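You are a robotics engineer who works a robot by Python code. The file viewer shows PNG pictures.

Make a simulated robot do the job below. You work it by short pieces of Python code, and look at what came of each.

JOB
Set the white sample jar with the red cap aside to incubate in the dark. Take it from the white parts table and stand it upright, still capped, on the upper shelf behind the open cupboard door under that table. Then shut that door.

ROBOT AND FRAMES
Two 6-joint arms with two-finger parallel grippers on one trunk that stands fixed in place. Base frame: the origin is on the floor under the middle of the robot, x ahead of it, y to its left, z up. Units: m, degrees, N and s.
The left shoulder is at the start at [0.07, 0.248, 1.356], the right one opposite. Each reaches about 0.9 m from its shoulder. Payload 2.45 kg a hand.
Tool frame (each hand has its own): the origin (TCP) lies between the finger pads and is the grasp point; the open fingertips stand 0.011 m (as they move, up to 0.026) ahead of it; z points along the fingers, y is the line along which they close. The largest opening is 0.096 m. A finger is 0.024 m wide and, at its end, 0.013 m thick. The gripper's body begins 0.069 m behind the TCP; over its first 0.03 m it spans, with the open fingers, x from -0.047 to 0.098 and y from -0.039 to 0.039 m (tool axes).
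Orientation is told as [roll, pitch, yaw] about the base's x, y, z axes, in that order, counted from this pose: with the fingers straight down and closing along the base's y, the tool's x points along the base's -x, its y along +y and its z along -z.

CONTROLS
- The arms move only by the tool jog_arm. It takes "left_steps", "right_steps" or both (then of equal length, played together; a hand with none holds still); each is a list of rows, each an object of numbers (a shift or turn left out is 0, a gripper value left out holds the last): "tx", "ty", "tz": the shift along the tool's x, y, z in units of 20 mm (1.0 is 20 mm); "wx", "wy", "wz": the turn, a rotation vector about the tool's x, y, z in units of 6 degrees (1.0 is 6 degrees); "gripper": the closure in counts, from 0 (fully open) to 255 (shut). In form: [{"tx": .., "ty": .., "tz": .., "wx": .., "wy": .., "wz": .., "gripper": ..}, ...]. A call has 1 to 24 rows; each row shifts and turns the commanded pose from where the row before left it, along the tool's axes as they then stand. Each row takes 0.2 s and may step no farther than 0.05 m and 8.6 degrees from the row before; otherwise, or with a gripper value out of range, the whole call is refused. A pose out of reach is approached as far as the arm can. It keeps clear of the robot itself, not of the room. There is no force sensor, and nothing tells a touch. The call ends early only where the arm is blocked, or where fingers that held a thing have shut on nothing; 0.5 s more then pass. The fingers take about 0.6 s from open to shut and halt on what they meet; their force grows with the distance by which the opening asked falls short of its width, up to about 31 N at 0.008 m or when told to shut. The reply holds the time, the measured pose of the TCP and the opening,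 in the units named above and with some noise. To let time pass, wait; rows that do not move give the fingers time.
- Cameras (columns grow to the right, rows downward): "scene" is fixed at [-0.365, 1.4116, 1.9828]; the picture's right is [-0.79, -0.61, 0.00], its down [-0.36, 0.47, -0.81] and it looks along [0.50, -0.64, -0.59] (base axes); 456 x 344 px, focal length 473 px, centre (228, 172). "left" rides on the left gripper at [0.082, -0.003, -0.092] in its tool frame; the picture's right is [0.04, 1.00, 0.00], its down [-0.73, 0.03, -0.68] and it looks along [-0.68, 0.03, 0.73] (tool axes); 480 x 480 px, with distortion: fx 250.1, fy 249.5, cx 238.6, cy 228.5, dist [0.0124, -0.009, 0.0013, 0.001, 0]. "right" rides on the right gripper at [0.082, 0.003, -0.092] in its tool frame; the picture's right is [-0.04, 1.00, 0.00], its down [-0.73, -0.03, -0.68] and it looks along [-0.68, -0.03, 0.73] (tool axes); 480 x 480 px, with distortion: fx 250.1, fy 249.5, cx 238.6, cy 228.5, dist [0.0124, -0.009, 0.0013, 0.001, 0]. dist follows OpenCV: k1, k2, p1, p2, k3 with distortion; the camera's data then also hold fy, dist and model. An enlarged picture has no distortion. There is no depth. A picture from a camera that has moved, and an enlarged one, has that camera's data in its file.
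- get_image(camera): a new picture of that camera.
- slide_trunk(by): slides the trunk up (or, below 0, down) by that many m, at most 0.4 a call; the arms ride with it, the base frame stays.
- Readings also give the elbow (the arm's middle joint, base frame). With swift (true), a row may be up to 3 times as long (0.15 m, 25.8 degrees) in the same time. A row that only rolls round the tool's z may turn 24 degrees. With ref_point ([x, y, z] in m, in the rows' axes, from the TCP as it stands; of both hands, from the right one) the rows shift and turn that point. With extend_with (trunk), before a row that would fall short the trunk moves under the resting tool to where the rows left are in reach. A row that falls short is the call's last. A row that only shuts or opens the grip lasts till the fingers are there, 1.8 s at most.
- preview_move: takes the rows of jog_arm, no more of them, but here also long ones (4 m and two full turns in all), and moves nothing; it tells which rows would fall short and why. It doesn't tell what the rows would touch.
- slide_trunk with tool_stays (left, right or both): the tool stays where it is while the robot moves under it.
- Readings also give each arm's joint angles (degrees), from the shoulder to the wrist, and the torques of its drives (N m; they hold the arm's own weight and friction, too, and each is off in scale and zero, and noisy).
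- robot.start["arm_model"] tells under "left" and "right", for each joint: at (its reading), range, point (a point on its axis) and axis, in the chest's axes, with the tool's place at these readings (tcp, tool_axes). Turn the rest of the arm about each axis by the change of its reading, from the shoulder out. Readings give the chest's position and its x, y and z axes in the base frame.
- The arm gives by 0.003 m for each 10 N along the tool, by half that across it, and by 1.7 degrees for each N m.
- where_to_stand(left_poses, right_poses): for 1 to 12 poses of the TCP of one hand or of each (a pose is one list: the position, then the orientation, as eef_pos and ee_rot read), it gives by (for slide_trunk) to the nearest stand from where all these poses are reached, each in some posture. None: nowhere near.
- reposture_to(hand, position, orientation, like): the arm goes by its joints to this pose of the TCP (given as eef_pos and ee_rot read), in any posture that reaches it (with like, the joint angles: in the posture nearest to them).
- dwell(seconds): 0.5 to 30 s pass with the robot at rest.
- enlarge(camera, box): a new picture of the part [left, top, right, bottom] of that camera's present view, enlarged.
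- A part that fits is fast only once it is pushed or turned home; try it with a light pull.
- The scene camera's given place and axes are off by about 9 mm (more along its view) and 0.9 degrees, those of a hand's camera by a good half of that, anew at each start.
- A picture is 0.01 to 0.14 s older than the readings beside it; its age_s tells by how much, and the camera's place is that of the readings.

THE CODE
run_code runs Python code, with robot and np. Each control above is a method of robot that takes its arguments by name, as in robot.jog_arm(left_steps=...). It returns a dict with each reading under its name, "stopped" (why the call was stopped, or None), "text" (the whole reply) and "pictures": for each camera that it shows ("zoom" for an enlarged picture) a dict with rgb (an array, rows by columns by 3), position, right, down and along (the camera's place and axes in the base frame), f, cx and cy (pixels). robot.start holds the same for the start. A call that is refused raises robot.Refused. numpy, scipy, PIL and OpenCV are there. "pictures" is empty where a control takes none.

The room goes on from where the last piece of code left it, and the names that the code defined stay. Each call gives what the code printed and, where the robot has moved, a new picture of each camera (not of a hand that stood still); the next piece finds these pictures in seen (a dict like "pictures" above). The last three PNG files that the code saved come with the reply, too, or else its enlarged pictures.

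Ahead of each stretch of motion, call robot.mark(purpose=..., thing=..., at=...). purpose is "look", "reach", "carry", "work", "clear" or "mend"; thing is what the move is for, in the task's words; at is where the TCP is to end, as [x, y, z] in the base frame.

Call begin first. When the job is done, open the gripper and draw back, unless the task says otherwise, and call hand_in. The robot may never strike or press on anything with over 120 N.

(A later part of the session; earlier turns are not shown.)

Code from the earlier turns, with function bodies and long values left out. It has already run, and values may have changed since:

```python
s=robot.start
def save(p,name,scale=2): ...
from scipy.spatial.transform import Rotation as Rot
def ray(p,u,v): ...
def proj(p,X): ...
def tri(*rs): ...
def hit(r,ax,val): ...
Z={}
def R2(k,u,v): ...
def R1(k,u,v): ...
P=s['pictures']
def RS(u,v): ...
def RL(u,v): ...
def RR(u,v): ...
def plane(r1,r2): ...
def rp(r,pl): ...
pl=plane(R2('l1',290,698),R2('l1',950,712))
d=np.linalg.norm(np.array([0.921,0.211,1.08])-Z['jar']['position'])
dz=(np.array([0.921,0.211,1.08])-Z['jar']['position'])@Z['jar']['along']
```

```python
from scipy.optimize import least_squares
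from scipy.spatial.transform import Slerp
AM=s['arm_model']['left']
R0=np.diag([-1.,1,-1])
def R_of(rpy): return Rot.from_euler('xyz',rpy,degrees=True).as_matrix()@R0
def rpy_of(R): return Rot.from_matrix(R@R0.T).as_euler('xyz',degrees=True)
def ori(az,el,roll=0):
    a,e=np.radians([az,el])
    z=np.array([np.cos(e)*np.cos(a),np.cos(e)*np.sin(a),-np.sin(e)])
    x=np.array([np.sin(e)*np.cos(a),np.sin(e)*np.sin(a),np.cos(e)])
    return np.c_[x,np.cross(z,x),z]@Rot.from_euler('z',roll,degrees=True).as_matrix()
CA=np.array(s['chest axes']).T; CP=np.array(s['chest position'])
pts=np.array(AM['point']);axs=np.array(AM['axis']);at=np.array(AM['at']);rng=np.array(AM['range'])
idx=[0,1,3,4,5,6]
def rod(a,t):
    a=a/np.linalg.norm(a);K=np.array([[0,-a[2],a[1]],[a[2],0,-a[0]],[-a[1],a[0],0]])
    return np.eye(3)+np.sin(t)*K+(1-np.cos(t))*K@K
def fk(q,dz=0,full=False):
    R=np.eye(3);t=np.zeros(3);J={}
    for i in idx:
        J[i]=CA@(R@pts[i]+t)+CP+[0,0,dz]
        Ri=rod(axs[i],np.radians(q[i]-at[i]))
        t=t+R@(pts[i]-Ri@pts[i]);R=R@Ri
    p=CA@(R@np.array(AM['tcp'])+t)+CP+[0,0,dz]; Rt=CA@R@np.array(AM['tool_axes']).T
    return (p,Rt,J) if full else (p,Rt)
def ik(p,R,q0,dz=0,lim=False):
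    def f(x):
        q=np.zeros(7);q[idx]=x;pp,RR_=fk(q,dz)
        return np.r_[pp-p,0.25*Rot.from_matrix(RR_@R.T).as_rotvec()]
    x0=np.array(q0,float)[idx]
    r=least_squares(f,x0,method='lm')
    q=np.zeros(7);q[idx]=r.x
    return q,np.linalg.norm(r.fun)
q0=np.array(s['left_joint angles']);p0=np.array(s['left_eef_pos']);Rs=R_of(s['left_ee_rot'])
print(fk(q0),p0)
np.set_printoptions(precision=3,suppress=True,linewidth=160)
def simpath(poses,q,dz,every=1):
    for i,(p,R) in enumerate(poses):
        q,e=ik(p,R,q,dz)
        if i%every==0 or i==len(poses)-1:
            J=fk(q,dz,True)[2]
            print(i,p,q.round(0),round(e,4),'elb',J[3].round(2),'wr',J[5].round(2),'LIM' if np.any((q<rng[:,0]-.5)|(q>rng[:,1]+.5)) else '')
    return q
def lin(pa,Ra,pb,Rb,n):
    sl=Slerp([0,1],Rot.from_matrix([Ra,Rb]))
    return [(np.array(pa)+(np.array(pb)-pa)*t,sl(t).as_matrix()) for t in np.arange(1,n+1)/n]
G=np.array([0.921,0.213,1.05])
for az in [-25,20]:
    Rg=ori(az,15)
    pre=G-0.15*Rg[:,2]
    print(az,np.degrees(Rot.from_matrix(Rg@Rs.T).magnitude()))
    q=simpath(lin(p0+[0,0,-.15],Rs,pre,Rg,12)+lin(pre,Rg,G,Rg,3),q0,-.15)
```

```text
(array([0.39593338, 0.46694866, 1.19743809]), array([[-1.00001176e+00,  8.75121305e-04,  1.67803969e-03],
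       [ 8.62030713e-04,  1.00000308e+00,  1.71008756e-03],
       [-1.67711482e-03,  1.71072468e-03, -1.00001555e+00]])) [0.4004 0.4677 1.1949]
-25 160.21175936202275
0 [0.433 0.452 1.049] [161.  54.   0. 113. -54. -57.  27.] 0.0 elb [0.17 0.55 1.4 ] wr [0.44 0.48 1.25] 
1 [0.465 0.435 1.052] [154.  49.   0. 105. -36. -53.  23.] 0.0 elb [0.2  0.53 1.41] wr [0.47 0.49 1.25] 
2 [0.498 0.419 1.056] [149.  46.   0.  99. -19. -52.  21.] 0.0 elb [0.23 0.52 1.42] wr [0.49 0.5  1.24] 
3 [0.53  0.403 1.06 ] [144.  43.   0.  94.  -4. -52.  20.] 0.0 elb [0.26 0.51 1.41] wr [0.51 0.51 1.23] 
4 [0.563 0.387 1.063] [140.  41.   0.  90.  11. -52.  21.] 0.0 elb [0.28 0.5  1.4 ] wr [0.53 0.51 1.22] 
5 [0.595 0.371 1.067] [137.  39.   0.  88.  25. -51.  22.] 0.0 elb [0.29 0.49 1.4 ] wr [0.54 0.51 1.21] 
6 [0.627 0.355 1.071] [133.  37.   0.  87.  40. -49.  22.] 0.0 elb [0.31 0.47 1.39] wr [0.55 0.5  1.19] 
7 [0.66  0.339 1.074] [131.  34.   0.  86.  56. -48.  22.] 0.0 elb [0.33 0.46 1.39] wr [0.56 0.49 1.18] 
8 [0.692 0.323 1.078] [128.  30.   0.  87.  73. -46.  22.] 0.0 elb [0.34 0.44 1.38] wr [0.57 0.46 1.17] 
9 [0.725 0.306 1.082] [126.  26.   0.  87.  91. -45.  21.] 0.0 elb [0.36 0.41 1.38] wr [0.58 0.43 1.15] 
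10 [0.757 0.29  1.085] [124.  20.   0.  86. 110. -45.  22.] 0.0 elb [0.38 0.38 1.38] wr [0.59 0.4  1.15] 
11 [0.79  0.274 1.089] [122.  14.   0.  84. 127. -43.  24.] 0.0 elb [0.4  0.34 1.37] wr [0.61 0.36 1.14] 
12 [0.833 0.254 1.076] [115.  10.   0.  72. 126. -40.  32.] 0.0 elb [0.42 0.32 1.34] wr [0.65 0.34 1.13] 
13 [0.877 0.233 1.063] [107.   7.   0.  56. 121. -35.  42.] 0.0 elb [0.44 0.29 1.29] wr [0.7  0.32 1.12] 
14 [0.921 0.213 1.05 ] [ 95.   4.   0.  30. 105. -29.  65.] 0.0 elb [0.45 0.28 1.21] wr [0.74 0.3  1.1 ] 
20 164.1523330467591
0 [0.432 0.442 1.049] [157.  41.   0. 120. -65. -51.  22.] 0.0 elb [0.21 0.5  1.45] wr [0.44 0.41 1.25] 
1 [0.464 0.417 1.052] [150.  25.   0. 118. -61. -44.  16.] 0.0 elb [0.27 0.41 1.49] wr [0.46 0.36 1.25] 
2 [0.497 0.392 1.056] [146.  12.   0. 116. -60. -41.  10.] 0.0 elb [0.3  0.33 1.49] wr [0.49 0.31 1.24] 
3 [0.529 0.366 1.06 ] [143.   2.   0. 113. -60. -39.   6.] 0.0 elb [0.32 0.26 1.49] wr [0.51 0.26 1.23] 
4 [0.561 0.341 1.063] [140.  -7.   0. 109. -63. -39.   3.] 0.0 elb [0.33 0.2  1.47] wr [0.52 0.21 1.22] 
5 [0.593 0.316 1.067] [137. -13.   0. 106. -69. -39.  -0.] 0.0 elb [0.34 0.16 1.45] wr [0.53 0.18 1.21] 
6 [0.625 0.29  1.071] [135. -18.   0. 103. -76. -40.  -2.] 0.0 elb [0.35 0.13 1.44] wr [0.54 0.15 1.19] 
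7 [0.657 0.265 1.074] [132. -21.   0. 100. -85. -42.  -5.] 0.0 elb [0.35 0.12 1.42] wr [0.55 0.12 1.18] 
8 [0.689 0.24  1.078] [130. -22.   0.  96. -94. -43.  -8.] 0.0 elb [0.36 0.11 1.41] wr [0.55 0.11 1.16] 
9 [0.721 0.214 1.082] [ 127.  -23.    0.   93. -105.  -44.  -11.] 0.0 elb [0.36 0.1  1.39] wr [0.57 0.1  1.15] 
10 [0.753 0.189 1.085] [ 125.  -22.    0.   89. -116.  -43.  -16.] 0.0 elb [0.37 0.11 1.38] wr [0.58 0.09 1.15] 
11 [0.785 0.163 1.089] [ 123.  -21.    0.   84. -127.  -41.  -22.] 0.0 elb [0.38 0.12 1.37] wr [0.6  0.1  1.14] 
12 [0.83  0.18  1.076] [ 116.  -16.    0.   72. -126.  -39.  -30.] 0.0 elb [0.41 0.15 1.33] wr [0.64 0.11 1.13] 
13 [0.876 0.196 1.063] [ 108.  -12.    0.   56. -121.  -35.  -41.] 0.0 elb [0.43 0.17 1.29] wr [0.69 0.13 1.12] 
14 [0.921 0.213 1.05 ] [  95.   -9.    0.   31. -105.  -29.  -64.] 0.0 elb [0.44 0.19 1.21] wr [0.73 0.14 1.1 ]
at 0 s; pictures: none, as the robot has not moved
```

```python
Rg=ori(-20,15); pre=G-0.16*Rg[:,2]
q=simpath(lin(p0+[0,0,-.2],Rs,pre,Rg,12)+lin(pre,Rg,G,Rg,3),q0,-.2,3)
out=np.array([0.62,0.28,1.09])
q=simpath(lin(G,Rg,G+[0,0,.05],Rg,1)+lin(G+[0,0,.05],Rg,out,Rg,4),q,-.2)
print('low')
Pl=np.array([0.88,0.265,0.627])
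q=simpath(lin(out-[0,0,.4],Rg,Pl,Rg,4),q,-.6)
out2=np.array([0.62,0.35,0.68])
q=simpath(lin(Pl,Rg,out2,Rg,4),q,-.6)
H=np.array([0.722,0.577,0])
def dvec(th): t=np.radians(th);return np.array([-np.sin(t),-np.cos(t),0]),np.array([-np.cos(t),np.sin(t),0])
def doorpose(th,r=0.34,off=0.02,z=0.87,az0=-50,el0=55,az1=-20,el1=20):
    d,n=dvec(th);u=th/100
    return H+r*d+off*n+[0,0,z],ori(az1+(az0-az1)*u,el1+(el0-el1)*u)
for dz in [-.2]:
  for az0,el0 in [(-50,55),(-70,60),(-40,40)]:
    print('door',dz,az0,el0)
    a,Ra=doorpose(100,off=.07,z=1.0,az0=az0,el0=el0)
    qq=simpath(lin(out2+[0,0,.6+dz],Rg,a,Ra,5),q,dz)
    qq=simpath([doorpose(t,az0=az0,el0=el0) for t in range(100,-1,-10)],qq,dz)
```

```text
0 [0.432 0.451 1.003] [162.  55.   0. 113. -54. -58.  27.] 0.0 elb [0.17 0.56 1.35] wr [0.43 0.48 1.21] 
3 [0.526 0.4   1.027] [148.  45.   0.  96.  -6. -51.  24.] 0.0 elb [0.24 0.51 1.37] wr [0.5  0.51 1.2 ] 
6 [0.619 0.35  1.051] [140.  38.   0.  92.  39. -44.  25.] 0.0 elb [0.28 0.48 1.36] wr [0.53 0.49 1.17] 
9 [0.713 0.299 1.075] [134.  26.   0.  94.  98. -40.  17.] 0.0 elb [0.34 0.41 1.37] wr [0.56 0.42 1.15] 
12 [0.824 0.248 1.078] [123.   8.   0.  79. 135. -36.  27.] 0.0 elb [0.4  0.3  1.33] wr [0.64 0.32 1.13] 
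14 [0.921 0.213 1.05 ] [104.   3.   0.  41. 114. -24.  57.] 0.0 elb [0.44 0.27 1.22] wr [0.73 0.28 1.1 ] 
0 [0.921 0.213 1.1  ] [109.   3.   0.  42. 106. -23.  65.] 0.0 elb [0.44 0.27 1.25] wr [0.73 0.28 1.15] 
1 [0.846 0.23  1.098] [122.   6.   0.  73. 133. -32.  33.] 0.0 elb [0.4  0.29 1.33] wr [0.66 0.3  1.15] 
2 [0.77  0.246 1.095] [131.  10.   0.  94. 140. -40.  18.] 0.0 elb [0.37 0.31 1.38] wr [0.58 0.31 1.15] 
3 [0.695 0.263 1.093] [138.  16.   0. 111. 143. -46.   6.] 0.0 elb [0.33 0.35 1.4 ] wr [0.51 0.33 1.15] 
4 [0.62 0.28 1.09] [145.  27.   0. 125. 145. -49.  -9.] 0.0 elb [0.29 0.42 1.41] wr [0.43 0.35 1.14] 
low
0 [0.685 0.276 0.674] [137.  19.   0. 112. 142. -48.   2.] 0.0 elb [0.34 0.37 0.99] wr [0.5  0.34 0.73] 
1 [0.75  0.273 0.659] [129.  14.   0.  97. 140. -45.  12.] 0.0 elb [0.37 0.34 0.96] wr [0.56 0.34 0.71] 
2 [0.815 0.269 0.643] [120.  11.   0.  80. 135. -40.  23.] 0.0 elb [0.4  0.32 0.92] wr [0.63 0.34 0.7 ] 
3 [0.88  0.265 0.627] [109.   9.   0.  58. 125. -33.  39.] 0.0 elb [0.43 0.3  0.85] wr [0.69 0.33 0.68] 
0 [0.815 0.286 0.64 ] [120.  13.   0.  79. 132. -40.  24.] 0.0 elb [0.4  0.33 0.91] wr [0.63 0.35 0.69] 
1 [0.75  0.307 0.653] [128.  20.   0.  95. 134. -44.  13.] 0.0 elb [0.37 0.38 0.95] wr [0.56 0.38 0.71] 
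2 [0.685 0.329 0.667] [137.  29.   0. 109. 134. -44.   2.] 0.0 elb [0.32 0.43 0.97] wr [0.5  0.4  0.72] 
3 [0.62 0.35 0.68] [147.  43.   0. 120. 135. -38. -14.] 0.0 elb [0.25 0.51 0.97] wr [0.43 0.42 0.73] 
door -0.2 -50 55
0 [0.576 0.421 1.064] [ 164.   72.    0.  116.  213.   -2. -115.] 0.0 elb [0.13 0.61 1.26] wr [0.4  0.5  1.14] LIM
1 [0.532 0.492 1.048] [ 181.   90.    0.  104.  476.   39. -393.] 0.0283 elb [0.1  0.62 1.16] wr [0.41 0.58 1.16] LIM
2 [0.488 0.563 1.032] [ 183.   90.    0.   87.  487.   61. -414.] 0.044 elb [0.1  0.62 1.16] wr [0.41 0.67 1.17] LIM
3 [0.443 0.634 1.016] [ 183.   90.    0.   72.  488.   79. -428.] 0.041 elb [0.1  0.62 1.16] wr [0.39 0.75 1.17] LIM
4 [0.399 0.705 1.   ] [ 183.   90.    0.   58.  483.   91. -442.] 0.025 elb [0.1  0.62 1.16] wr [0.35 0.82 1.17] LIM
0 [0.391 0.656 0.87 ] [ 155.   90.    0.   68.  499.   67. -451.] 0.0348 elb [0.1  0.62 1.14] wr [0.35 0.77 1.03] LIM
1 [0.382 0.597 0.87 ] [ 153.   90.    0.   76.  501.   61. -447.] 0.0634 elb [0.1  0.62 1.14] wr [0.36 0.73 1.01] LIM
2 [0.384 0.538 0.87 ] [ 151.   90.    0.   88.  500.   50. -439.] 0.0788 elb [0.1  0.62 1.14] wr [0.37 0.66 0.99] LIM
3 [0.396 0.48  0.87 ] [ 150.   90.    0.  104.  490.   33. -423.] 0.0758 elb [0.1  0.62 1.14] wr [0.37 0.58 0.99] LIM
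4 [0.418 0.424 0.87 ] [ 148.   90.    0.  118.  455.   17. -384.] 0.0505 elb [0.1  0.62 1.14] wr [0.34 0.5  0.99] LIM
5 [0.449 0.374 0.87 ] [ 147.   90.    0.  127.  404.   13. -332.] 0.0081 elb [0.1  0.62 1.14] wr [0.32 0.46 0.99] LIM
6 [0.488 0.329 0.87 ] [ 171.  126.    0.  127.  417.   47. -362.] 0.0 elb [0.06 0.55 0.93] wr [0.34 0.42 0.99] LIM
7 [0.535 0.293 0.87 ] [ 181.  145.    0.  124.  408.   59. -368.] 0.0 elb [0.11 0.46 0.85] wr [0.38 0.38 0.97] LIM
8 [0.587 0.264 0.87 ] [ 188.  158.    0.  118.  400.   62. -373.] 0.0 elb [0.15 0.39 0.82] wr [0.42 0.35 0.96] LIM
9 [0.643 0.246 0.87 ] [ 194.  167.    0.  109.  395.   59. -378.] 0.0 elb [0.19 0.34 0.81] wr [0.47 0.32 0.95] LIM
10 [0.702 0.237 0.87 ] [ 201.  171.    0.   98.  392.   52. -381.] 0.0 elb [0.23 0.31 0.82] wr [0.52 0.3  0.94] LIM
door -0.2 -70 60
0 [0.576 0.421 1.064] [163.  71.   0. 114. 172.   3. -77.] 0.0 elb [0.13 0.61 1.26] wr [0.41 0.51 1.15] LIM
1 [0.532 0.492 1.048] [181.  90.   0. 101. 124.  44. -47.] 0.0173 elb [0.1  0.62 1.16] wr [0.41 0.6  1.16] LIM
2 [0.488 0.563 1.032] [183.  90.   0.  85. 130.  67. -65.] 0.0231 elb [0.1  0.62 1.16] wr [0.41 0.68 1.17] LIM
3 [0.443 0.634 1.016] [184.  90.   0.  72. 126.  85. -80.] 0.0135 elb [0.1  0.62 1.16] wr [0.39 0.75 1.18] LIM
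4 [0.399 0.705 1.   ] [199.  98.   0.  60. 105. 106. -93.] 0.0 elb [0.12 0.62 1.12] wr [0.36 0.8  1.18] LIM
0 [0.391 0.656 0.87 ] [ 160.   90.    0.   70.  129.   75. -101.] 0.0083 elb [0.1  0.62 1.15] wr [0.36 0.76 1.05] 
1 [0.382 0.597 0.87 ] [157.  90.   0.  78. 132.  70. -93.] 0.0359 elb [0.1  0.62 1.14] wr [0.37 0.72 1.03] 
2 [0.384 0.538 0.87 ] [155.  90.   0.  88. 134.  61. -84.] 0.0521 elb [0.1  0.62 1.14] wr [0.38 0.66 1.01] 
3 [0.396 0.48  0.87 ] [154.  90.   0. 100. 131.  47. -73.] 0.0534 elb [0.1  0.62 1.14] wr [0.38 0.6  1.01] 
4 [0.418 0.424 0.87 ] [152.  90.   0. 113. 121.  31. -56.] 0.0371 elb [0.1  0.62 1.14] wr [0.36 0.53 1.  ] 
5 [0.449 0.374 0.87 ] [150.  90.   0. 122.  97.  17. -29.] 0.0032 elb [0.1  0.62 1.14] wr [0.34 0.48 1.  ] 
6 [0.488 0.329 0.87 ] [127.  55.   0. 124. 114. -26. -25.] 0.0 elb [0.26 0.56 1.26] wr [0.36 0.44 0.99] 
7 [0.535 0.293 0.87 ] [120.  37.   0. 122. 124. -46. -18.] 0.0 elb [0.35 0.48 1.28] wr [0.39 0.39 0.98] 
8 [0.587 0.264 0.87 ] [115.  24.   0. 116. 134. -56. -10.] 0.0 elb [0.4  0.4  1.27] wr [0.43 0.36 0.97] 
9 [0.643 0.246 0.87 ] [112.  14.   0. 108. 143. -60.  -3.] 0.0 elb [0.42 0.34 1.26] wr [0.47 0.33 0.95] 
10 [0.702 0.237 0.87 ] [108.   9.   0.  98. 150. -60.   3.] 0.0 elb [0.43 0.31 1.24] wr [0.52 0.3  0.94] 
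door -0.2 -40 40
0 [0.576 0.421 1.064] [164.  75.   0. 118. 174.  -5. -77.] 0.0 elb [0.13 0.61 1.24] wr [0.4  0.5  1.13] LIM
1 [0.532 0.492 1.048] [178.  90.   0. 104. 119.  30. -34.] 0.0404 elb [0.1  0.62 1.15] wr [0.41 0.58 1.14] LIM
2 [0.488 0.563 1.032] [178.  90.   0.  85. 139.  53. -60.] 0.0642 elb [0.1  0.62 1.16] wr [0.41 0.68 1.14] LIM
3 [0.443 0.634 1.016] [176.  90.   0.  66. 144.  72. -76.] 0.0637 elb [0.1  0.62 1.15] wr [0.37 0.78 1.14] LIM
4 [0.399 0.705 1.   ] [174.  90.   0.  50. 145.  86. -87.] 0.0448 elb [0.1  0.62 1.15] wr [0.32 0.85 1.13] LIM
0 [0.391 0.656 0.87 ] [ 143.   90.    0.   63.  169.   64. -108.] 0.0444 elb [0.09 0.62 1.14] wr [0.3  0.8  0.98] LIM
1 [0.382 0.597 0.87 ] [ 139.   90.    0.   72.  175.   57. -110.] 0.0736 elb [0.09 0.62 1.14] wr [0.31 0.75 0.95] LIM
2 [0.384 0.538 0.87 ] [ 137.   90.    0.   85.  182.   44. -115.] 0.089 elb [0.09 0.62 1.14] wr [0.32 0.68 0.93] LIM
3 [0.396 0.48  0.87 ] [ 136.   90.    0.  103.  195.   23. -127.] 0.0842 elb [0.09 0.62 1.13] wr [0.32 0.59 0.92] LIM
4 [0.418 0.424 0.87 ] [ 137.   90.    0.  120.  289.    7. -221.] 0.0542 elb [0.09 0.62 1.14] wr [0.3  0.5  0.94] LIM
5 [0.449 0.374 0.87 ] [ 141.   90.    0.  128.  336.   13. -266.] 0.0086 elb [0.09 0.62 1.14] wr [0.3  0.46 0.97] LIM
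6 [0.488 0.329 0.87 ] [ 121.   53.    0.  128.  307.   47. -213.] 0.0 elb [0.28 0.55 1.24] wr [0.33 0.42 0.97] LIM
7 [0.535 0.293 0.87 ] [ 115.   34.    0.  125.  314.   61. -201.] 0.0 elb [0.36 0.46 1.26] wr [0.37 0.37 0.96] LIM
8 [0.587 0.264 0.87 ] [ 113.   21.    0.  118.  322.   66. -191.] 0.0 elb [0.41 0.38 1.26] wr [0.41 0.34 0.95] LIM
9 [0.643 0.246 0.87 ] [ 111.   13.    0.  109.  327.   64. -183.] 0.0 elb [0.42 0.33 1.26] wr [0.47 0.32 0.95] LIM
10 [0.702 0.237 0.87 ] [ 108.    9.    0.   98.  330.   60. -177.] 0.0 elb [0.43 0.31 1.24] wr [0.52 0.3  0.94] LIM
at 0 s; pictures: none, as the robot has not moved
```

```python
qo=np.array([145,27,0,125,145,-49,-9.])
dzp=-0.42
out=np.array([0.63,0.28,1.09])
Pl=np.array([0.865,0.265,0.627])
a=out+[0,0,dzp+.2]; b=np.array([0.64,0.29,0.70])
q=simpath(lin(a,Rg,b,Rg,3)+lin(b,Rg,Pl,Rg,3),qo,dzp)
out2=np.array([0.62,0.35,0.68])
q=simpath(lin(Pl,Rg,out2,Rg,3),q,dzp)
for dz in [-.02]:
  for az0,el0,r in [(-70,55,.30),(-80,45,.30)]:
    print('door',dz,az0,el0)
    a,Ra=doorpose(100,r=r-.04,off=.07,z=1.0,az0=az0,el0=el0)
    qq=simpath(lin(out2+[0,0,.4],Rg,a,Ra,5),q,dz)
    qq=simpath([doorpose(t,r=r,az0=az0,el0=el0) for t in range(100,-1,-10)],qq,dz)
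```

```text
0 [0.633 0.283 0.813] [135.  25.   0. 121. 143. -56.  -8.] 0.0 elb [0.33 0.41 1.15] wr [0.45 0.35 0.87] 
1 [0.637 0.287 0.757] [125.  24.   0. 117. 142. -62.  -8.] 0.0 elb [0.37 0.4  1.11] wr [0.45 0.35 0.81] 
2 [0.64 0.29 0.7 ] [116.  22.   0. 112. 142. -68.  -7.] 0.0 elb [0.4  0.39 1.06] wr [0.45 0.36 0.75] 
3 [0.715 0.282 0.676] [109.  15.   0.  95. 143. -61.   4.] 0.0 elb [0.42 0.35 1.02] wr [0.53 0.35 0.73] 
4 [0.79  0.273 0.651] [100.  11.   0.  74. 142. -52.  15.] 0.0 elb [0.44 0.32 0.97] wr [0.6  0.34 0.7 ] 
5 [0.865 0.265 0.627] [ 86.   8.   0.  42. 134. -39.  32.] 0.0 elb [0.44 0.3  0.88] wr [0.68 0.33 0.68] 
0 [0.783 0.293 0.645] [ 99.  13.   0.  74. 140. -53.  15.] 0.0 elb [0.44 0.34 0.97] wr [0.6  0.36 0.7 ] 
1 [0.702 0.322 0.662] [107.  22.   0.  94. 137. -62.   4.] 0.0 elb [0.41 0.39 1.01] wr [0.51 0.39 0.72] 
2 [0.62 0.35 0.68] [114.  35.   0. 110. 131. -64.  -9.] 0.0 elb [0.37 0.46 1.04] wr [0.43 0.42 0.73] 
door -0.02 -70 55
0 [0.592 0.418 1.064] [119.  51.   0. 103. 102. -44.  -1.] 0.0 elb [0.29 0.54 1.43] wr [0.42 0.51 1.14] 
1 [0.563 0.486 1.048] [123.  60.   0.  92.  62. -36.  26.] 0.0 elb [0.24 0.57 1.41] wr [0.42 0.59 1.15] 
2 [0.535 0.555 1.032] [120.  62.   0.  77.  33. -46.  45.] 0.0 elb [0.24 0.58 1.4 ] wr [0.42 0.67 1.16] 
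3 [0.506 0.623 1.016] [109.  60.   0.  58.  25. -63.  47.] 0.0 elb [0.26 0.57 1.37] wr [0.43 0.74 1.17] 
4 [0.478 0.691 1.   ] [ 84.  55.   0.  24.  32. -86.  45.] 0.0 elb [0.28 0.56 1.28] wr [0.44 0.8  1.17] 
0 [0.43  0.649 0.87 ] [ 73.  53.   0.  37.  44. -73.  31.] 0.0 elb [0.28 0.55 1.24] wr [0.39 0.76 1.04] 
1 [0.422 0.597 0.87 ] [ 86.  55.   0.  59.  43. -60.  27.] 0.0 elb [0.28 0.56 1.29] wr [0.37 0.71 1.03] 
2 [0.423 0.545 0.87 ] [ 91.  56.   0.  72.  49. -51.  22.] 0.0 elb [0.28 0.56 1.31] wr [0.35 0.66 1.02] 
3 [0.433 0.493 0.87 ] [ 93.  54.   0.  82.  61. -47.  13.] 0.0 elb [0.29 0.55 1.32] wr [0.35 0.61 1.01] 
4 [0.452 0.444 0.87 ] [ 92.  50.   0.  89.  78. -48.   4.] 0.0 elb [0.32 0.53 1.31] wr [0.35 0.56 1.01] 
5 [0.479 0.399 0.87 ] [ 91.  43.   0.  92.  94. -52.  -3.] 0.0 elb [0.35 0.5  1.31] wr [0.36 0.52 1.  ] 
6 [0.514 0.36  0.87 ] [ 89.  35.   0.  93. 108. -58.  -5.] 0.0 elb [0.38 0.46 1.3 ] wr [0.38 0.47 0.99] 
7 [0.555 0.327 0.87 ] [ 87.  27.   0.  91. 120. -63.  -3.] 0.0 elb [0.4  0.42 1.29] wr [0.41 0.43 0.97] 
8 [0.601 0.302 0.87 ] [ 85.  20.   0.  86. 130. -65.   0.] 0.0 elb [0.42 0.38 1.28] wr [0.44 0.39 0.96] 
9 [0.65  0.285 0.87 ] [ 83.  14.   0.  79. 139. -64.   5.] 0.0 elb [0.43 0.34 1.26] wr [0.48 0.37 0.95] 
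10 [0.702 0.277 0.87 ] [ 80.  10.   0.  68. 146. -61.   9.] 0.0 elb [0.43 0.32 1.24] wr [0.52 0.34 0.94] 
door -0.02 -80 45
0 [0.592 0.418 1.064] [118.  51.   0. 101.  98. -47.   2.] 0.0 elb [0.3  0.54 1.42] wr [0.43 0.52 1.14] 
1 [0.563 0.486 1.048] [118.  58.   0.  87.  61. -46.  26.] 0.0 elb [0.26 0.57 1.4 ] wr [0.43 0.61 1.14] 
2 [0.535 0.555 1.032] [111.  59.   0.  68.  41. -62.  38.] 0.0 elb [0.26 0.57 1.38] wr [0.43 0.69 1.14] 
3 [0.506 0.623 1.016] [ 93.  55.   0.  40.  40. -84.  40.] 0.0 elb [0.29 0.56 1.32] wr [0.44 0.77 1.15] 
4 [0.478 0.691 1.   ] [  72.   54.    0.   10.   45. -101.   40.] 0.0276 elb [0.27 0.55 1.24] wr [0.43 0.81 1.16] 
0 [0.43  0.649 0.87 ] [ 54.  50.   0.  10.  58. -93.  32.] 0.0187 elb [0.25 0.54 1.17] wr [0.39 0.78 1.03] 
1 [0.422 0.597 0.87 ] [ 31.  48.   0. -18.  82. -97.  51.] 0.0 elb [0.17 0.53 1.11] wr [0.38 0.74 1.01] LIM
2 [0.423 0.545 0.87 ] [ 16.  48.   0. -39.  96. -89.  66.] 0.0 elb [0.11 0.53 1.08] wr [0.36 0.69 1.  ] LIM
3 [0.433 0.493 0.87 ] [  8.  46.   0. -52. 102. -79.  76.] 0.0 elb [0.08 0.52 1.07] wr [0.36 0.64 1.  ] LIM
4 [0.452 0.444 0.87 ] [  5.  42.   0. -61. 102. -69.  84.] 0.0 elb [0.06 0.5  1.06] wr [0.36 0.58 0.99] LIM
5 [0.479 0.399 0.87 ] [  5.  37.   0. -66.  99. -61.  91.] 0.0 elb [0.06 0.47 1.03] wr [0.37 0.53 0.98] LIM
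6 [0.514 0.36  0.87 ] [  7.  31.   0. -68.  93. -54.  97.] 0.0 elb [0.08 0.44 1.01] wr [0.39 0.48 0.97] LIM
7 [0.555 0.327 0.87 ] [ 10.  24.   0. -67.  86. -47. 102.] 0.0 elb [0.1  0.4  0.99] wr [0.41 0.44 0.97] LIM
8 [0.601 0.302 0.87 ] [ 15.  18.   0. -64.  81. -41. 104.] 0.0 elb [0.13 0.37 0.98] wr [0.44 0.4  0.96] LIM
9 [0.65  0.285 0.87 ] [ 21.  13.   0. -57.  80. -34. 103.] 0.0 elb [0.17 0.34 0.98] wr [0.48 0.37 0.95] LIM
10 [0.702 0.277 0.87 ] [ 27.  10.   0. -47.  84. -26.  96.] 0.0 elb [0.21 0.31 0.99] wr [0.52 0.34 0.94] LIM
at 0 s; pictures: none, as the robot has not moved
```

```python
ST={'p':p0.copy(),'R':Rs.copy(),'r':s}
def upd(r,show=True):
    ST['p']=np.array(r['left_eef_pos']);ST['R']=R_of(r['left_ee_rot']);ST['r']=r
    if show:
        for k in ['stopped','time','left_eef_pos','left_ee_rot','left_width','left_joint angles','left_joint torques','left_elbow','right_eef_pos','chest position','trunk travel left (down, up)']: print(k,r.get(k))
    return r
def rows_of(poses,p=None,R=None):
    p=ST['p'] if p is None else p;R=ST['R'] if R is None else R
    rows=[]
    for ps in poses:
        pn,Rn=np.array(ps[0]),ps[1]
        t=R.T@(pn-p)/0.02;w=np.degrees(Rot.from_matrix(R.T@Rn).as_rotvec())/6
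        row=dict(zip(['tx','ty','tz','wx','wy','wz'],map(float,np.r_[t,w])))
        if len(ps)>2 and ps[2] is not None: row['gripper']=float(ps[2])
        assert np.linalg.norm(t)*.02<=.05 and np.linalg.norm(w)*6<=8.6,(t,w)
        rows.append(row);p,R=pn,Rn
    return rows
def ease(n,a=3,b=3):
    v=np.ones(n)
    for i in range(a): v[i]=min(v[i],(i+1)/(a+1))
    for i in range(b): v[n-1-i]=min(v[n-1-i],(i+1)/(b+1))
    return np.clip(np.cumsum(v)/v.sum(),0,1)
def bez(ctrl,Ra,Rb,n,a=3,b=3):
    ctrl=np.array(ctrl,float)
    def B(t):
        c=ctrl.copy()
        while len(c)>1: c=c[:-1]*(1-t)+c[1:]*t
        return c[0]
    T=np.linspace(0,1,400);Pn=np.array([B(t) for t in T]);L=np.r_[0,np.cumsum(np.linalg.norm(np.diff(Pn,axis=0),axis=1))]
    sl=Slerp([0,1],Rot.from_matrix([Ra,Rb]))
    return [(B(np.interp(u*L[-1],L,T)),sl(u).as_matrix()) for u in ease(n,a,b)]
pre=G-0.135*Rg[:,2]
robot.mark(purpose='reach',thing='white sample jar with the red cap',at=G.tolist())
r=upd(robot.slide_trunk(by=-0.19))
poses=bez([ST['p'],pre-0.12*Rg[:,2],pre],ST['R'],Rg,24,2,3)
rows=rows_of(poses)
pv=robot.preview_move(left_steps=rows);print(pv['text'])
```

```text
stopped None
time 2.9
left_eef_pos [0.3984, 0.4677, 1.0053]
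left_ee_rot [-0.1, 0.1, 0.0]
left_width 0.0959
left_joint angles [170.3, 64.9, 0.0, 121.3, -73.2, -68.7, 30.2]
left_joint torques [10.84, -14.46, -2.28, -3.12, 0.37, 0.28, -0.17]
left_elbow [0.1285, 0.593, 1.3184]
right_eef_pos [0.5634, -0.2451, 1.0003]
chest position [0.0036, 0.0019, 1.1651]
trunk travel left (down, up) [-0.65, 0.19]
every row is in reach
at 3 s; pictures: scene, right, left
```

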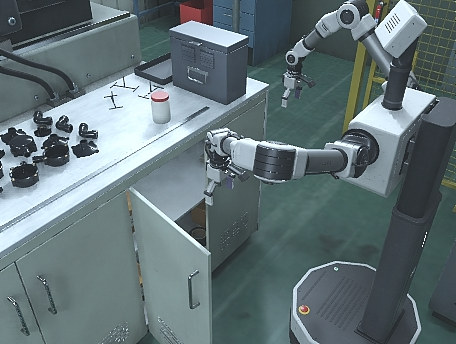

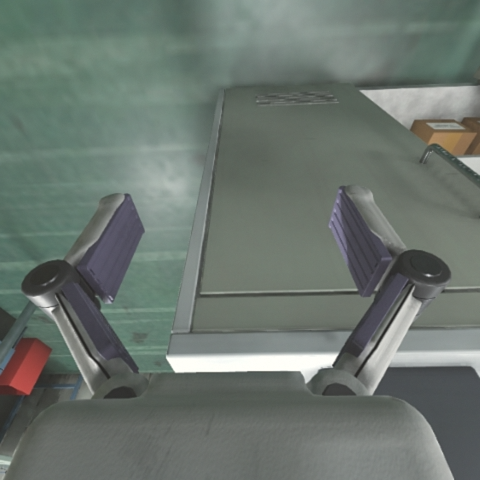

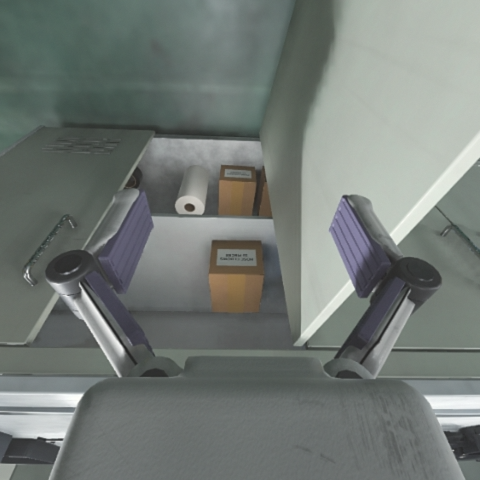

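```python
P1=dict(seen)
Z['l3']=robot.enlarge(camera='left',box=[10,100,340,430])['pictures']['zoom']; save(Z['l3'],'l3.png',2)
r=upd(robot.jog_arm(left_steps=rows))
Z['g1']=robot.get_image(camera='left')['pictures']['left']; save(Z['g1'],'g1.png',2)
```

```text
stopped None
time 8.8
left_eef_pos [0.7973, 0.2577, 1.085]
left_ee_rot [-0.4, 74.8, 159.7]
left_width 0.0959
left_joint angles [126.9, 10.5, 0.0, 87.3, 137.6, -39.3, 20.6]
left_joint torques [26.7, -1.87, -2.18, -7.37, 0.6, -0.89, -0.1]
left_elbow [0.384, 0.3154, 1.3602]
right_eef_pos [0.5635, -0.2487, 0.9999]
chest position [0.006, 0.0001, 1.165]
trunk travel left (down, up) [-0.65, 0.19]
at 9 s; pictures: scene, left, l3.png, g1.png
```

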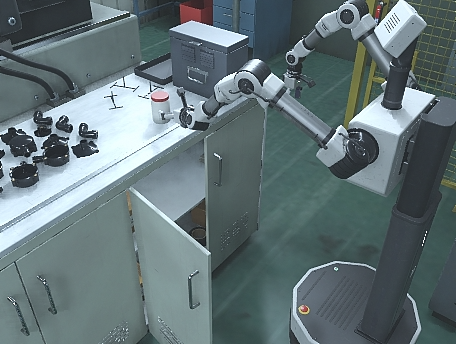

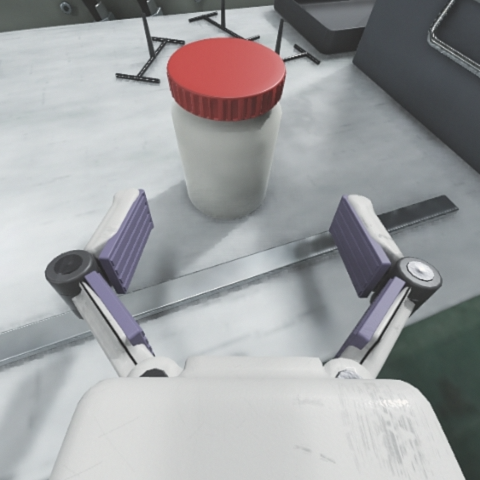

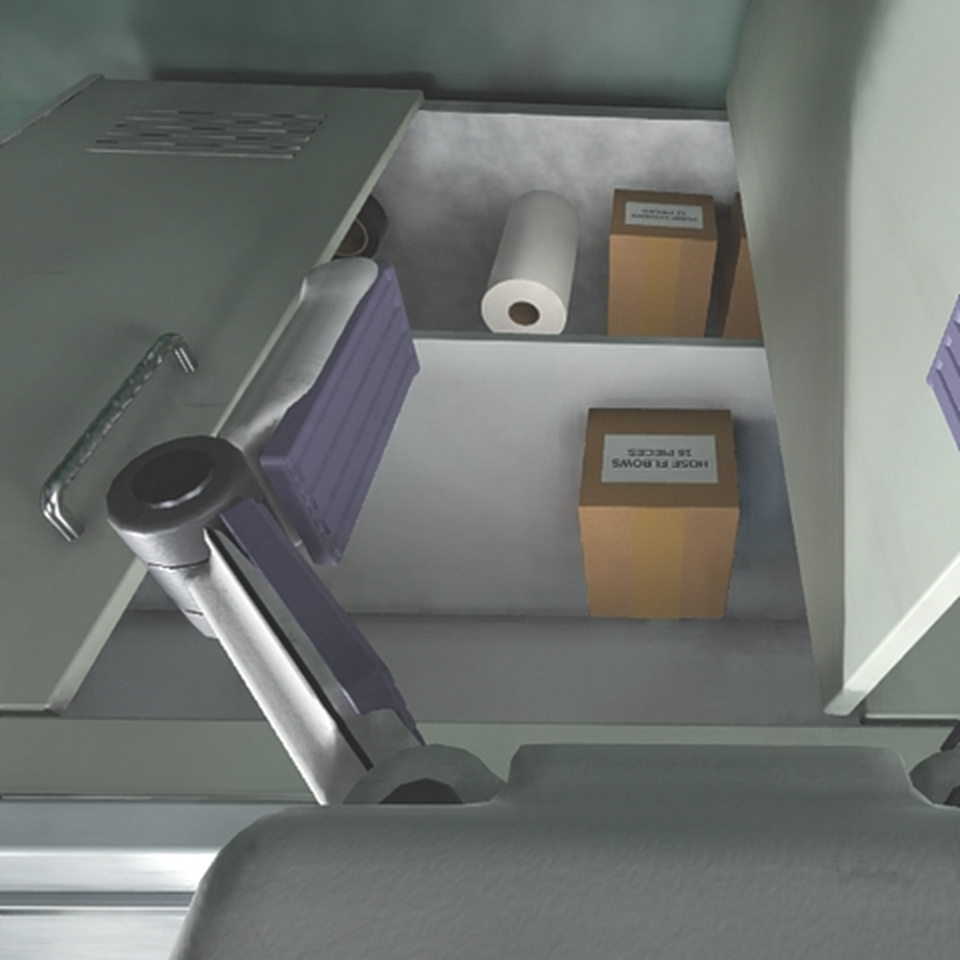

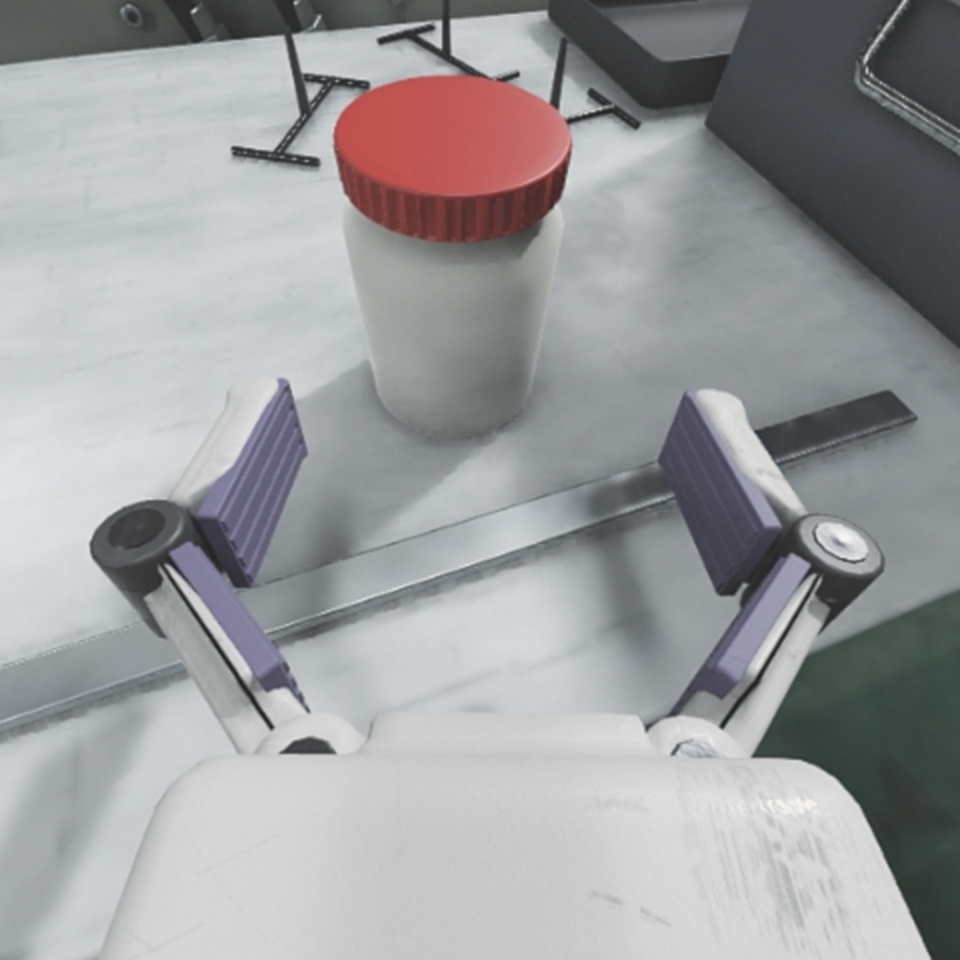

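```python
def R3(k,u,v): return ray(Z[k],u/3-1/3,v/3-1/3)
capg=[(335,135),(352,104),(400,81),(450,76),(500,82),(550,104),(571,138),(550,170),(500,191),(450,197),(400,190),(352,166)]
capl=[(304,648),(325,628),(380,619),(425,620),(330,676),(380,697)]
caps=[(504,325),(560,263),(670,239),(780,258),(822,300),(770,358),(660,384),(550,368)]
def fitc(groups):
    def f(x):
        o=[]
        for rs,w in groups:
            for r_ in rs:
                h=r_[0]+r_[1]*(x[2]-r_[0][2])/r_[1][2];o.append(w*(np.linalg.norm(h[:2]-x[:2])-x[3]))
        return o
    r=least_squares(f,[.92,.21,1.1,.036]);return r.x.round(4),np.abs(r.fun).max()
gg=[R2('g1',*u) for u in capg];gl=[R2('l2',*u) for u in capl];gs=[R3('jar2',*u) for u in caps]
np.set_printoptions(precision=4)
print(fitc([(gg,1),(gl,.5)]),fitc([(gg,1),(gs,.5)]),fitc([(gg,1),(gl,.5),(gs,.2)]))
print('rail end',tri(R2('g1',890,391),RL(60,610)),tri(R2('g1',917,418),RL(52,598)),tri(R2('g1',917,418),RR(840,496)))
print('toolbox corner',tri(R2('g1',706,125),RL(109,703)),tri(R2('g1',706,125),R3('jar2',903,133)))
print('sprue',tri(R2('g1',319,162),RS(367,321)),tri(R2('g1',232,151),RS(328,327)))
for z in [.98,.985,.99,.995]:
    print(z,[hit(R2('g1',*u),2,z) for u in [(450,437),(377,392),(530,392)]])
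print('box',tri(R2('l3',589,408),R2('l1',574,415)),tri(R2('l3',589,408),R2('r1',833,550)),tri(R2('l3',732,410),R2('l1',727,418)))
print('closed door top corner',tri(R2('l3',47,709),R2('r1',948,729)))
print('hinge top',tri(R2('l3',838,713),R2('l1',820,612)))
print('h up',tri(R2('l3',73,537),R2('r1',610,565)),tri(R2('l3',73,537),R2('l1',73,474)))
# finger midline in tool frame
def tool_hit(k,u,v,ax,val):
    o,d=R2(k,u,v);return hit((ST['R'].T@(o-ST['p']),ST['R'].T@d),ax,val)
print(tool_hit('g1',288,381,0,.012),tool_hit('g1',688,392,0,.012),tool_hit('g1',308,451,0,-.012),tool_hit('g1',659,459,0,-.012),tool_hit('g1',218,520,0,.012),tool_hit('g1',762,530,0,.012))
```

```text
(array([0.9151, 0.2272, 1.1029, 0.0399]), np.float64(0.0032085573246554526)) (array([0.8984, 0.2313, 1.1114, 0.0364]), np.float64(0.004615795088115049)) (array([0.913 , 0.2276, 1.1038, 0.0394]), np.float64(0.003712517525066926))
rail end (array([0.8182, 0.0352, 1.0033]), [0.0022, 0.0022]) (array([0.8019, 0.0319, 0.9997]), [0.0032, 0.0032]) (array([0.7974, 0.0376, 1.0052]), [0.0034, 0.0034])
toolbox corner (array([ 1.0915, -0.0413,  0.994 ]), [0.0026, 0.0026]) (array([ 1.1134, -0.0613,  0.9841]), [0.0013, 0.0013])
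sprue (array([1.1099, 0.2618, 1.0027]), [0.003, 0.003]) (array([1.1298, 0.3159, 1.0084]), [0.004, 0.004])
0.98 [array([0.8738, 0.242 , 0.98  ]), array([0.9133, 0.2701, 0.98  ]), array([0.8888, 0.1921, 0.98  ])]
0.985 [array([0.8705, 0.2429, 0.985 ]), array([0.9091, 0.2704, 0.985 ]), array([0.8851, 0.1943, 0.985 ])]
0.99 [array([0.8673, 0.2439, 0.99  ]), array([0.9049, 0.2707, 0.99  ]), array([0.8815, 0.1964, 0.99  ])]
0.995 [array([0.864 , 0.2449, 0.995 ]), array([0.9006, 0.271 , 0.995 ]), array([0.8779, 0.1986, 0.995 ])]
box (array([0.8572, 0.4029, 0.5637]), [0.001, 0.001]) (array([0.8558, 0.4043, 0.5658]), [0.0005, 0.0005]) (array([0.856 , 0.552 , 0.5621]), [0.0014, 0.0014])
closed door top corner (array([0.7291, 0.1442, 0.9303]), [0.0003, 0.0003])
hinge top (array([0.724 , 0.5746, 0.9272]), [0.0007, 0.0007])
h up (array([0.7269, 0.0946, 0.8216]), [0.0011, 0.0011]) (array([0.7245, 0.0962, 0.824 ]), [0.0012, 0.0012])
[ 0.012  -0.047   0.0118] [0.012  0.0516 0.013 ] [-0.012 -0.047  0.013] [-0.012   0.0516  0.0142] [ 0.012  -0.0472 -0.0321] [ 0.012   0.0517 -0.031 ]
at 9 s; pictures: none, as the robot has not moved
```

```python
Z['L0']=P['left'];Z['R0']=P['right'];Z['S0']=P['scene']
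cam={'L0':'L','l1':'L','l2':'L','l3':'L','g1':'L','R0':'R','r1':'R','S0':'S','jar':'S','jar2':'S','cup':'S','door':'S','s3':'S','s4':'S'}
sc={'L0':2,'l1':2,'l2':2,'l3':2,'g1':2,'R0':2,'r1':2,'S0':3,'jar':1,'jar2':3,'cup':1,'door':1,'s3':3,'s4':3}
obs={'hup':[('l1',73,474),('r1',610,565),('l3',73,537),('s3',924,772)],
'hlo':[('l1',166,342),('r1',428,400),('l3',192,369),('cup',268,139)],
'dbot':[('l1',384,92),('r1',188,117),('l3',421,91)],
'box1':[('l1',574,415),('r1',833,550),('l3',589,408)],
'box2':[('l1',727,418),('l3',732,410)],
'lb1':[('l1',599,207),('r1',488,289),('l3',615,189)],'lb2':[('l1',710,212),('r1',671,289),('l3',713,195)],
'lb3':[('l1',594,251),('r1',559,341),('l3',610,234)],'lb4':[('l1',714,256),('r1',759,339),('l3',717,238)],
'hinge':[('l1',820,612),('l3',838,713),('cup',94,149)],
'dtop':[('l3',47,709),('r1',948,729)],
'tbox':[('g1',706,125),('L0',109,703),('jar2',903,133)],
'rail1':[('g1',917,418),('L0',52,598),('R0',840,496)],
'rail2':[('g1',890,391),('L0',60,610),('s3',808,90)],
'sp1':[('g1',637,125),('jar2',735,190),('l2',122,503)],
'sp2':[('g1',590,92),('jar2',536,141),('l2',219,566)],
'sp3':[('g1',564,39),('jar2',485,65),('l2',262,682)],
'sp4':[('g1',518,74),('jar2',180,252)],
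}
def cray(k,u,v,E):
    p=Z[k];S=sc[k];key=(k,u,v)
    if key not in RC: RC[key]=ray(p,(u+.5)/S-.5,(v+.5)/S-.5)
    o,d=RC[key]
    A=np.c_[p['right'],p['down'],p['along']];e=E[cam[k]]
    return o+A@e[:3],d+np.cross(A@e[3:],d)
RC={}
Pg1,Rg1=ST['p'].copy(),ST['R'].copy()
fing=[((288,381),(.012,-.0485,.011)),((688,392),(.012,.0485,.011)),((308,451),(-.012,-.0485,.011)),((659,459),(-.012,.0485,.011))]
circ=[('g1',u) for u in capg]+[('l2',u) for u in capl]+[('jar2',u) for u in caps]
def ba():
    names=list(obs)
    def unpack(x): return {'L':x[:6],'R':x[6:12],'S':x[12:18]},x[18:22],x[22:].reshape(-1,3)
    def f(x):
        E,c,X=unpack(x);o_=[]
        for k,(a,b) in {'L':(.003,.006),'R':(.003,.006),'S':(.007,.01)}.items(): o_+=list(E[k][:3]/a)+list(E[k][3:]/b)
        for n,Xi in zip(names,X):
            for k,u,v in obs[n]:
                o,d=cray(k,u,v,E);D=np.linalg.norm(Xi-o)
                o_+=list(np.cross(Xi-o,d)/(.001+D*(.003 if cam[k]!='S' else .0007)))
        for uv,T in fing:
            o,d=cray('g1',*uv,E);o_+=list(np.cross(Pg1+Rg1@T-o,d)/.001)
        for k,uv in circ:
            o,d=cray(k,*uv,E);h=o+d*(c[2]-o[2])/d[2];o_.append((np.linalg.norm(h[:2]-c[:2])-c[3])/{'g1':.001,'l2':.008,'jar2':.002}[k])
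        return np.array(o_)
    E0={k:np.zeros(6) for k in 'LRS'}
    x0=np.r_[np.zeros(18),.9,.23,1.11,.036,np.concatenate([tri(*[cray(*o,E0) for o in obs[n]])[0] for n in names])]
    r=least_squares(f,x0,loss='soft_l1',x_scale=.01);E,c,X=unpack(r.x)
    print('rms',np.sqrt(np.mean(r.fun**2)),np.abs(r.fun).max());print(E);print('cap',c)
    for n,Xi in zip(names,X): print(n,Xi)
    return E,c,dict(zip(names,X))
E,cap,XX=ba()
for z in [.985,.99,.995]:
    print(z,[hit(cray('g1',*u,E),2,z) for u in [(450,437),(377,392),(530,392)]],[hit(cray('jar2',*u,E),2,z) for u in [(530,755),(863,735)]])
```

```text
rms 0.6564561934321549 7.7602764413921195
{'L': array([-0.0023,  0.0002,  0.0002, -0.0075,  0.003 ,  0.0037]), 'R': array([-0.0003,  0.0007,  0.001 , -0.0062, -0.0021,  0.0011]), 'S': array([ 0.    ,  0.0046,  0.0033,  0.0002,  0.0027, -0.0035])}
cap [0.8898 0.236  1.1134 0.0345]
hup [0.731  0.0928 0.8223]
hlo [0.7316 0.0921 0.6587]
dbot [0.7306 0.1398 0.0887]
box1 [0.8635 0.4034 0.566 ]
box2 [0.866  0.5535 0.5608]
lb1 [0.8611 0.408  0.1077]
lb2 [0.8644 0.5563 0.1097]
lb3 [0.8615 0.4071 0.2315]
lb4 [0.8638 0.5558 0.2316]
hinge [0.7315 0.5751 0.9273]
dtop [0.7322 0.1416 0.9316]
tbox [ 1.0757 -0.029   1.0007]
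rail1 [0.7986 0.0373 1.0039]
rail2 [0.8148 0.041  1.0069]
sp1 [1.0824 0.0276 1.0037]
sp2 [1.1422 0.0384 1.0034]
sp3 [1.1017 0.0902 1.0552]
sp4 [1.2839 0.0408 0.9364]
0.985 [array([0.8687, 0.2451, 0.985 ]), array([0.907 , 0.2722, 0.985 ]), array([0.8828, 0.1968, 0.985 ])] [array([0.9416, 0.2415, 0.985 ]), array([0.8874, 0.1867, 0.985 ])]
0.99 [array([0.8655, 0.2461, 0.99  ]), array([0.9028, 0.2725, 0.99  ]), array([0.8792, 0.1989, 0.99  ])] [array([0.935 , 0.2473, 0.99  ]), array([0.8811, 0.1928, 0.99  ])]
0.995 [array([0.8622, 0.2471, 0.995 ]), array([0.8986, 0.2729, 0.995 ]), array([0.8757, 0.2011, 0.995 ])] [array([0.9284, 0.2532, 0.995 ]), array([0.8747, 0.199 , 0.995 ])]
at 9 s; pictures: none, as the robot has not moved
```

```python
obs.pop('sp4');E,cap,XX=ba()
J=np.array([0.892,0.2355,1.056])
G=J+0.005*Rg[:,2]
robot.mark(purpose='reach',thing='white sample jar with the red cap',at=G.tolist())
poses=bez([ST['p'],G-0.075*Rg[:,2],G-0.05*Rg[:,2],G],ST['R'],Rg,7,1,3)
r=upd(robot.jog_arm(left_steps=rows_of(poses)))
Z['g2']=robot.get_image(camera='left')['pictures']['left']; save(Z['g2'],'g2.png',2)
Z['jar3']=robot.enlarge(camera='scene',box=[133,78,209,135])['pictures']['zoom']; save(Z['jar3'],'jar3.png',2)
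```

```text
rms 0.24512306026525532 1.1092718352975606
{'L': array([-0.0023,  0.0004,  0.0003, -0.0067,  0.0028,  0.0034]), 'R': array([-0.0003,  0.0008,  0.0009, -0.0056, -0.002 ,  0.001 ]), 'S': array([ 0.0003,  0.0013,  0.0025, -0.0013,  0.0029, -0.0062])}
cap [0.8901 0.2359 1.1132 0.0346]
hup [0.7306 0.0927 0.8224]
hlo [0.731  0.092  0.6588]
dbot [0.7297 0.1397 0.0891]
box1 [0.8629 0.4033 0.566 ]
box2 [0.8652 0.5532 0.5609]
lb1 [0.8602 0.4078 0.108 ]
lb2 [0.8634 0.556  0.1101]
lb3 [0.8606 0.4069 0.2317]
lb4 [0.8628 0.5555 0.2319]
hinge [0.7309 0.5749 0.9273]
dtop [0.7321 0.1418 0.9315]
tbox [ 1.0762 -0.0291  1.0003]
rail1 [0.7986 0.0374 1.0038]
rail2 [0.815  0.0409 1.0068]
sp1 [1.0832 0.0272 1.0031]
sp2 [1.1429 0.0383 1.0028]
sp3 [1.1022 0.0902 1.0548]
stopped None
time 11.5
left_eef_pos [0.8962, 0.2325, 1.0558]
left_ee_rot [-0.4, 74.8, 159.6]
left_width 0.0959
left_joint angles [110.2, 5.1, 0.0, 55.3, 125.7, -29.2, 41.7]
left_joint torques [30.89, -1.22, -2.16, -8.65, 0.81, -0.76, -0.21]
left_elbow [0.4341, 0.2821, 1.2673]
right_eef_pos [0.5635, -0.2489, 0.9998]
chest position [0.0064, -0.0001, 1.165]
trunk travel left (down, up) [-0.65, 0.19]
at 12 s; pictures: scene, left, g2.png, jar3.png
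```

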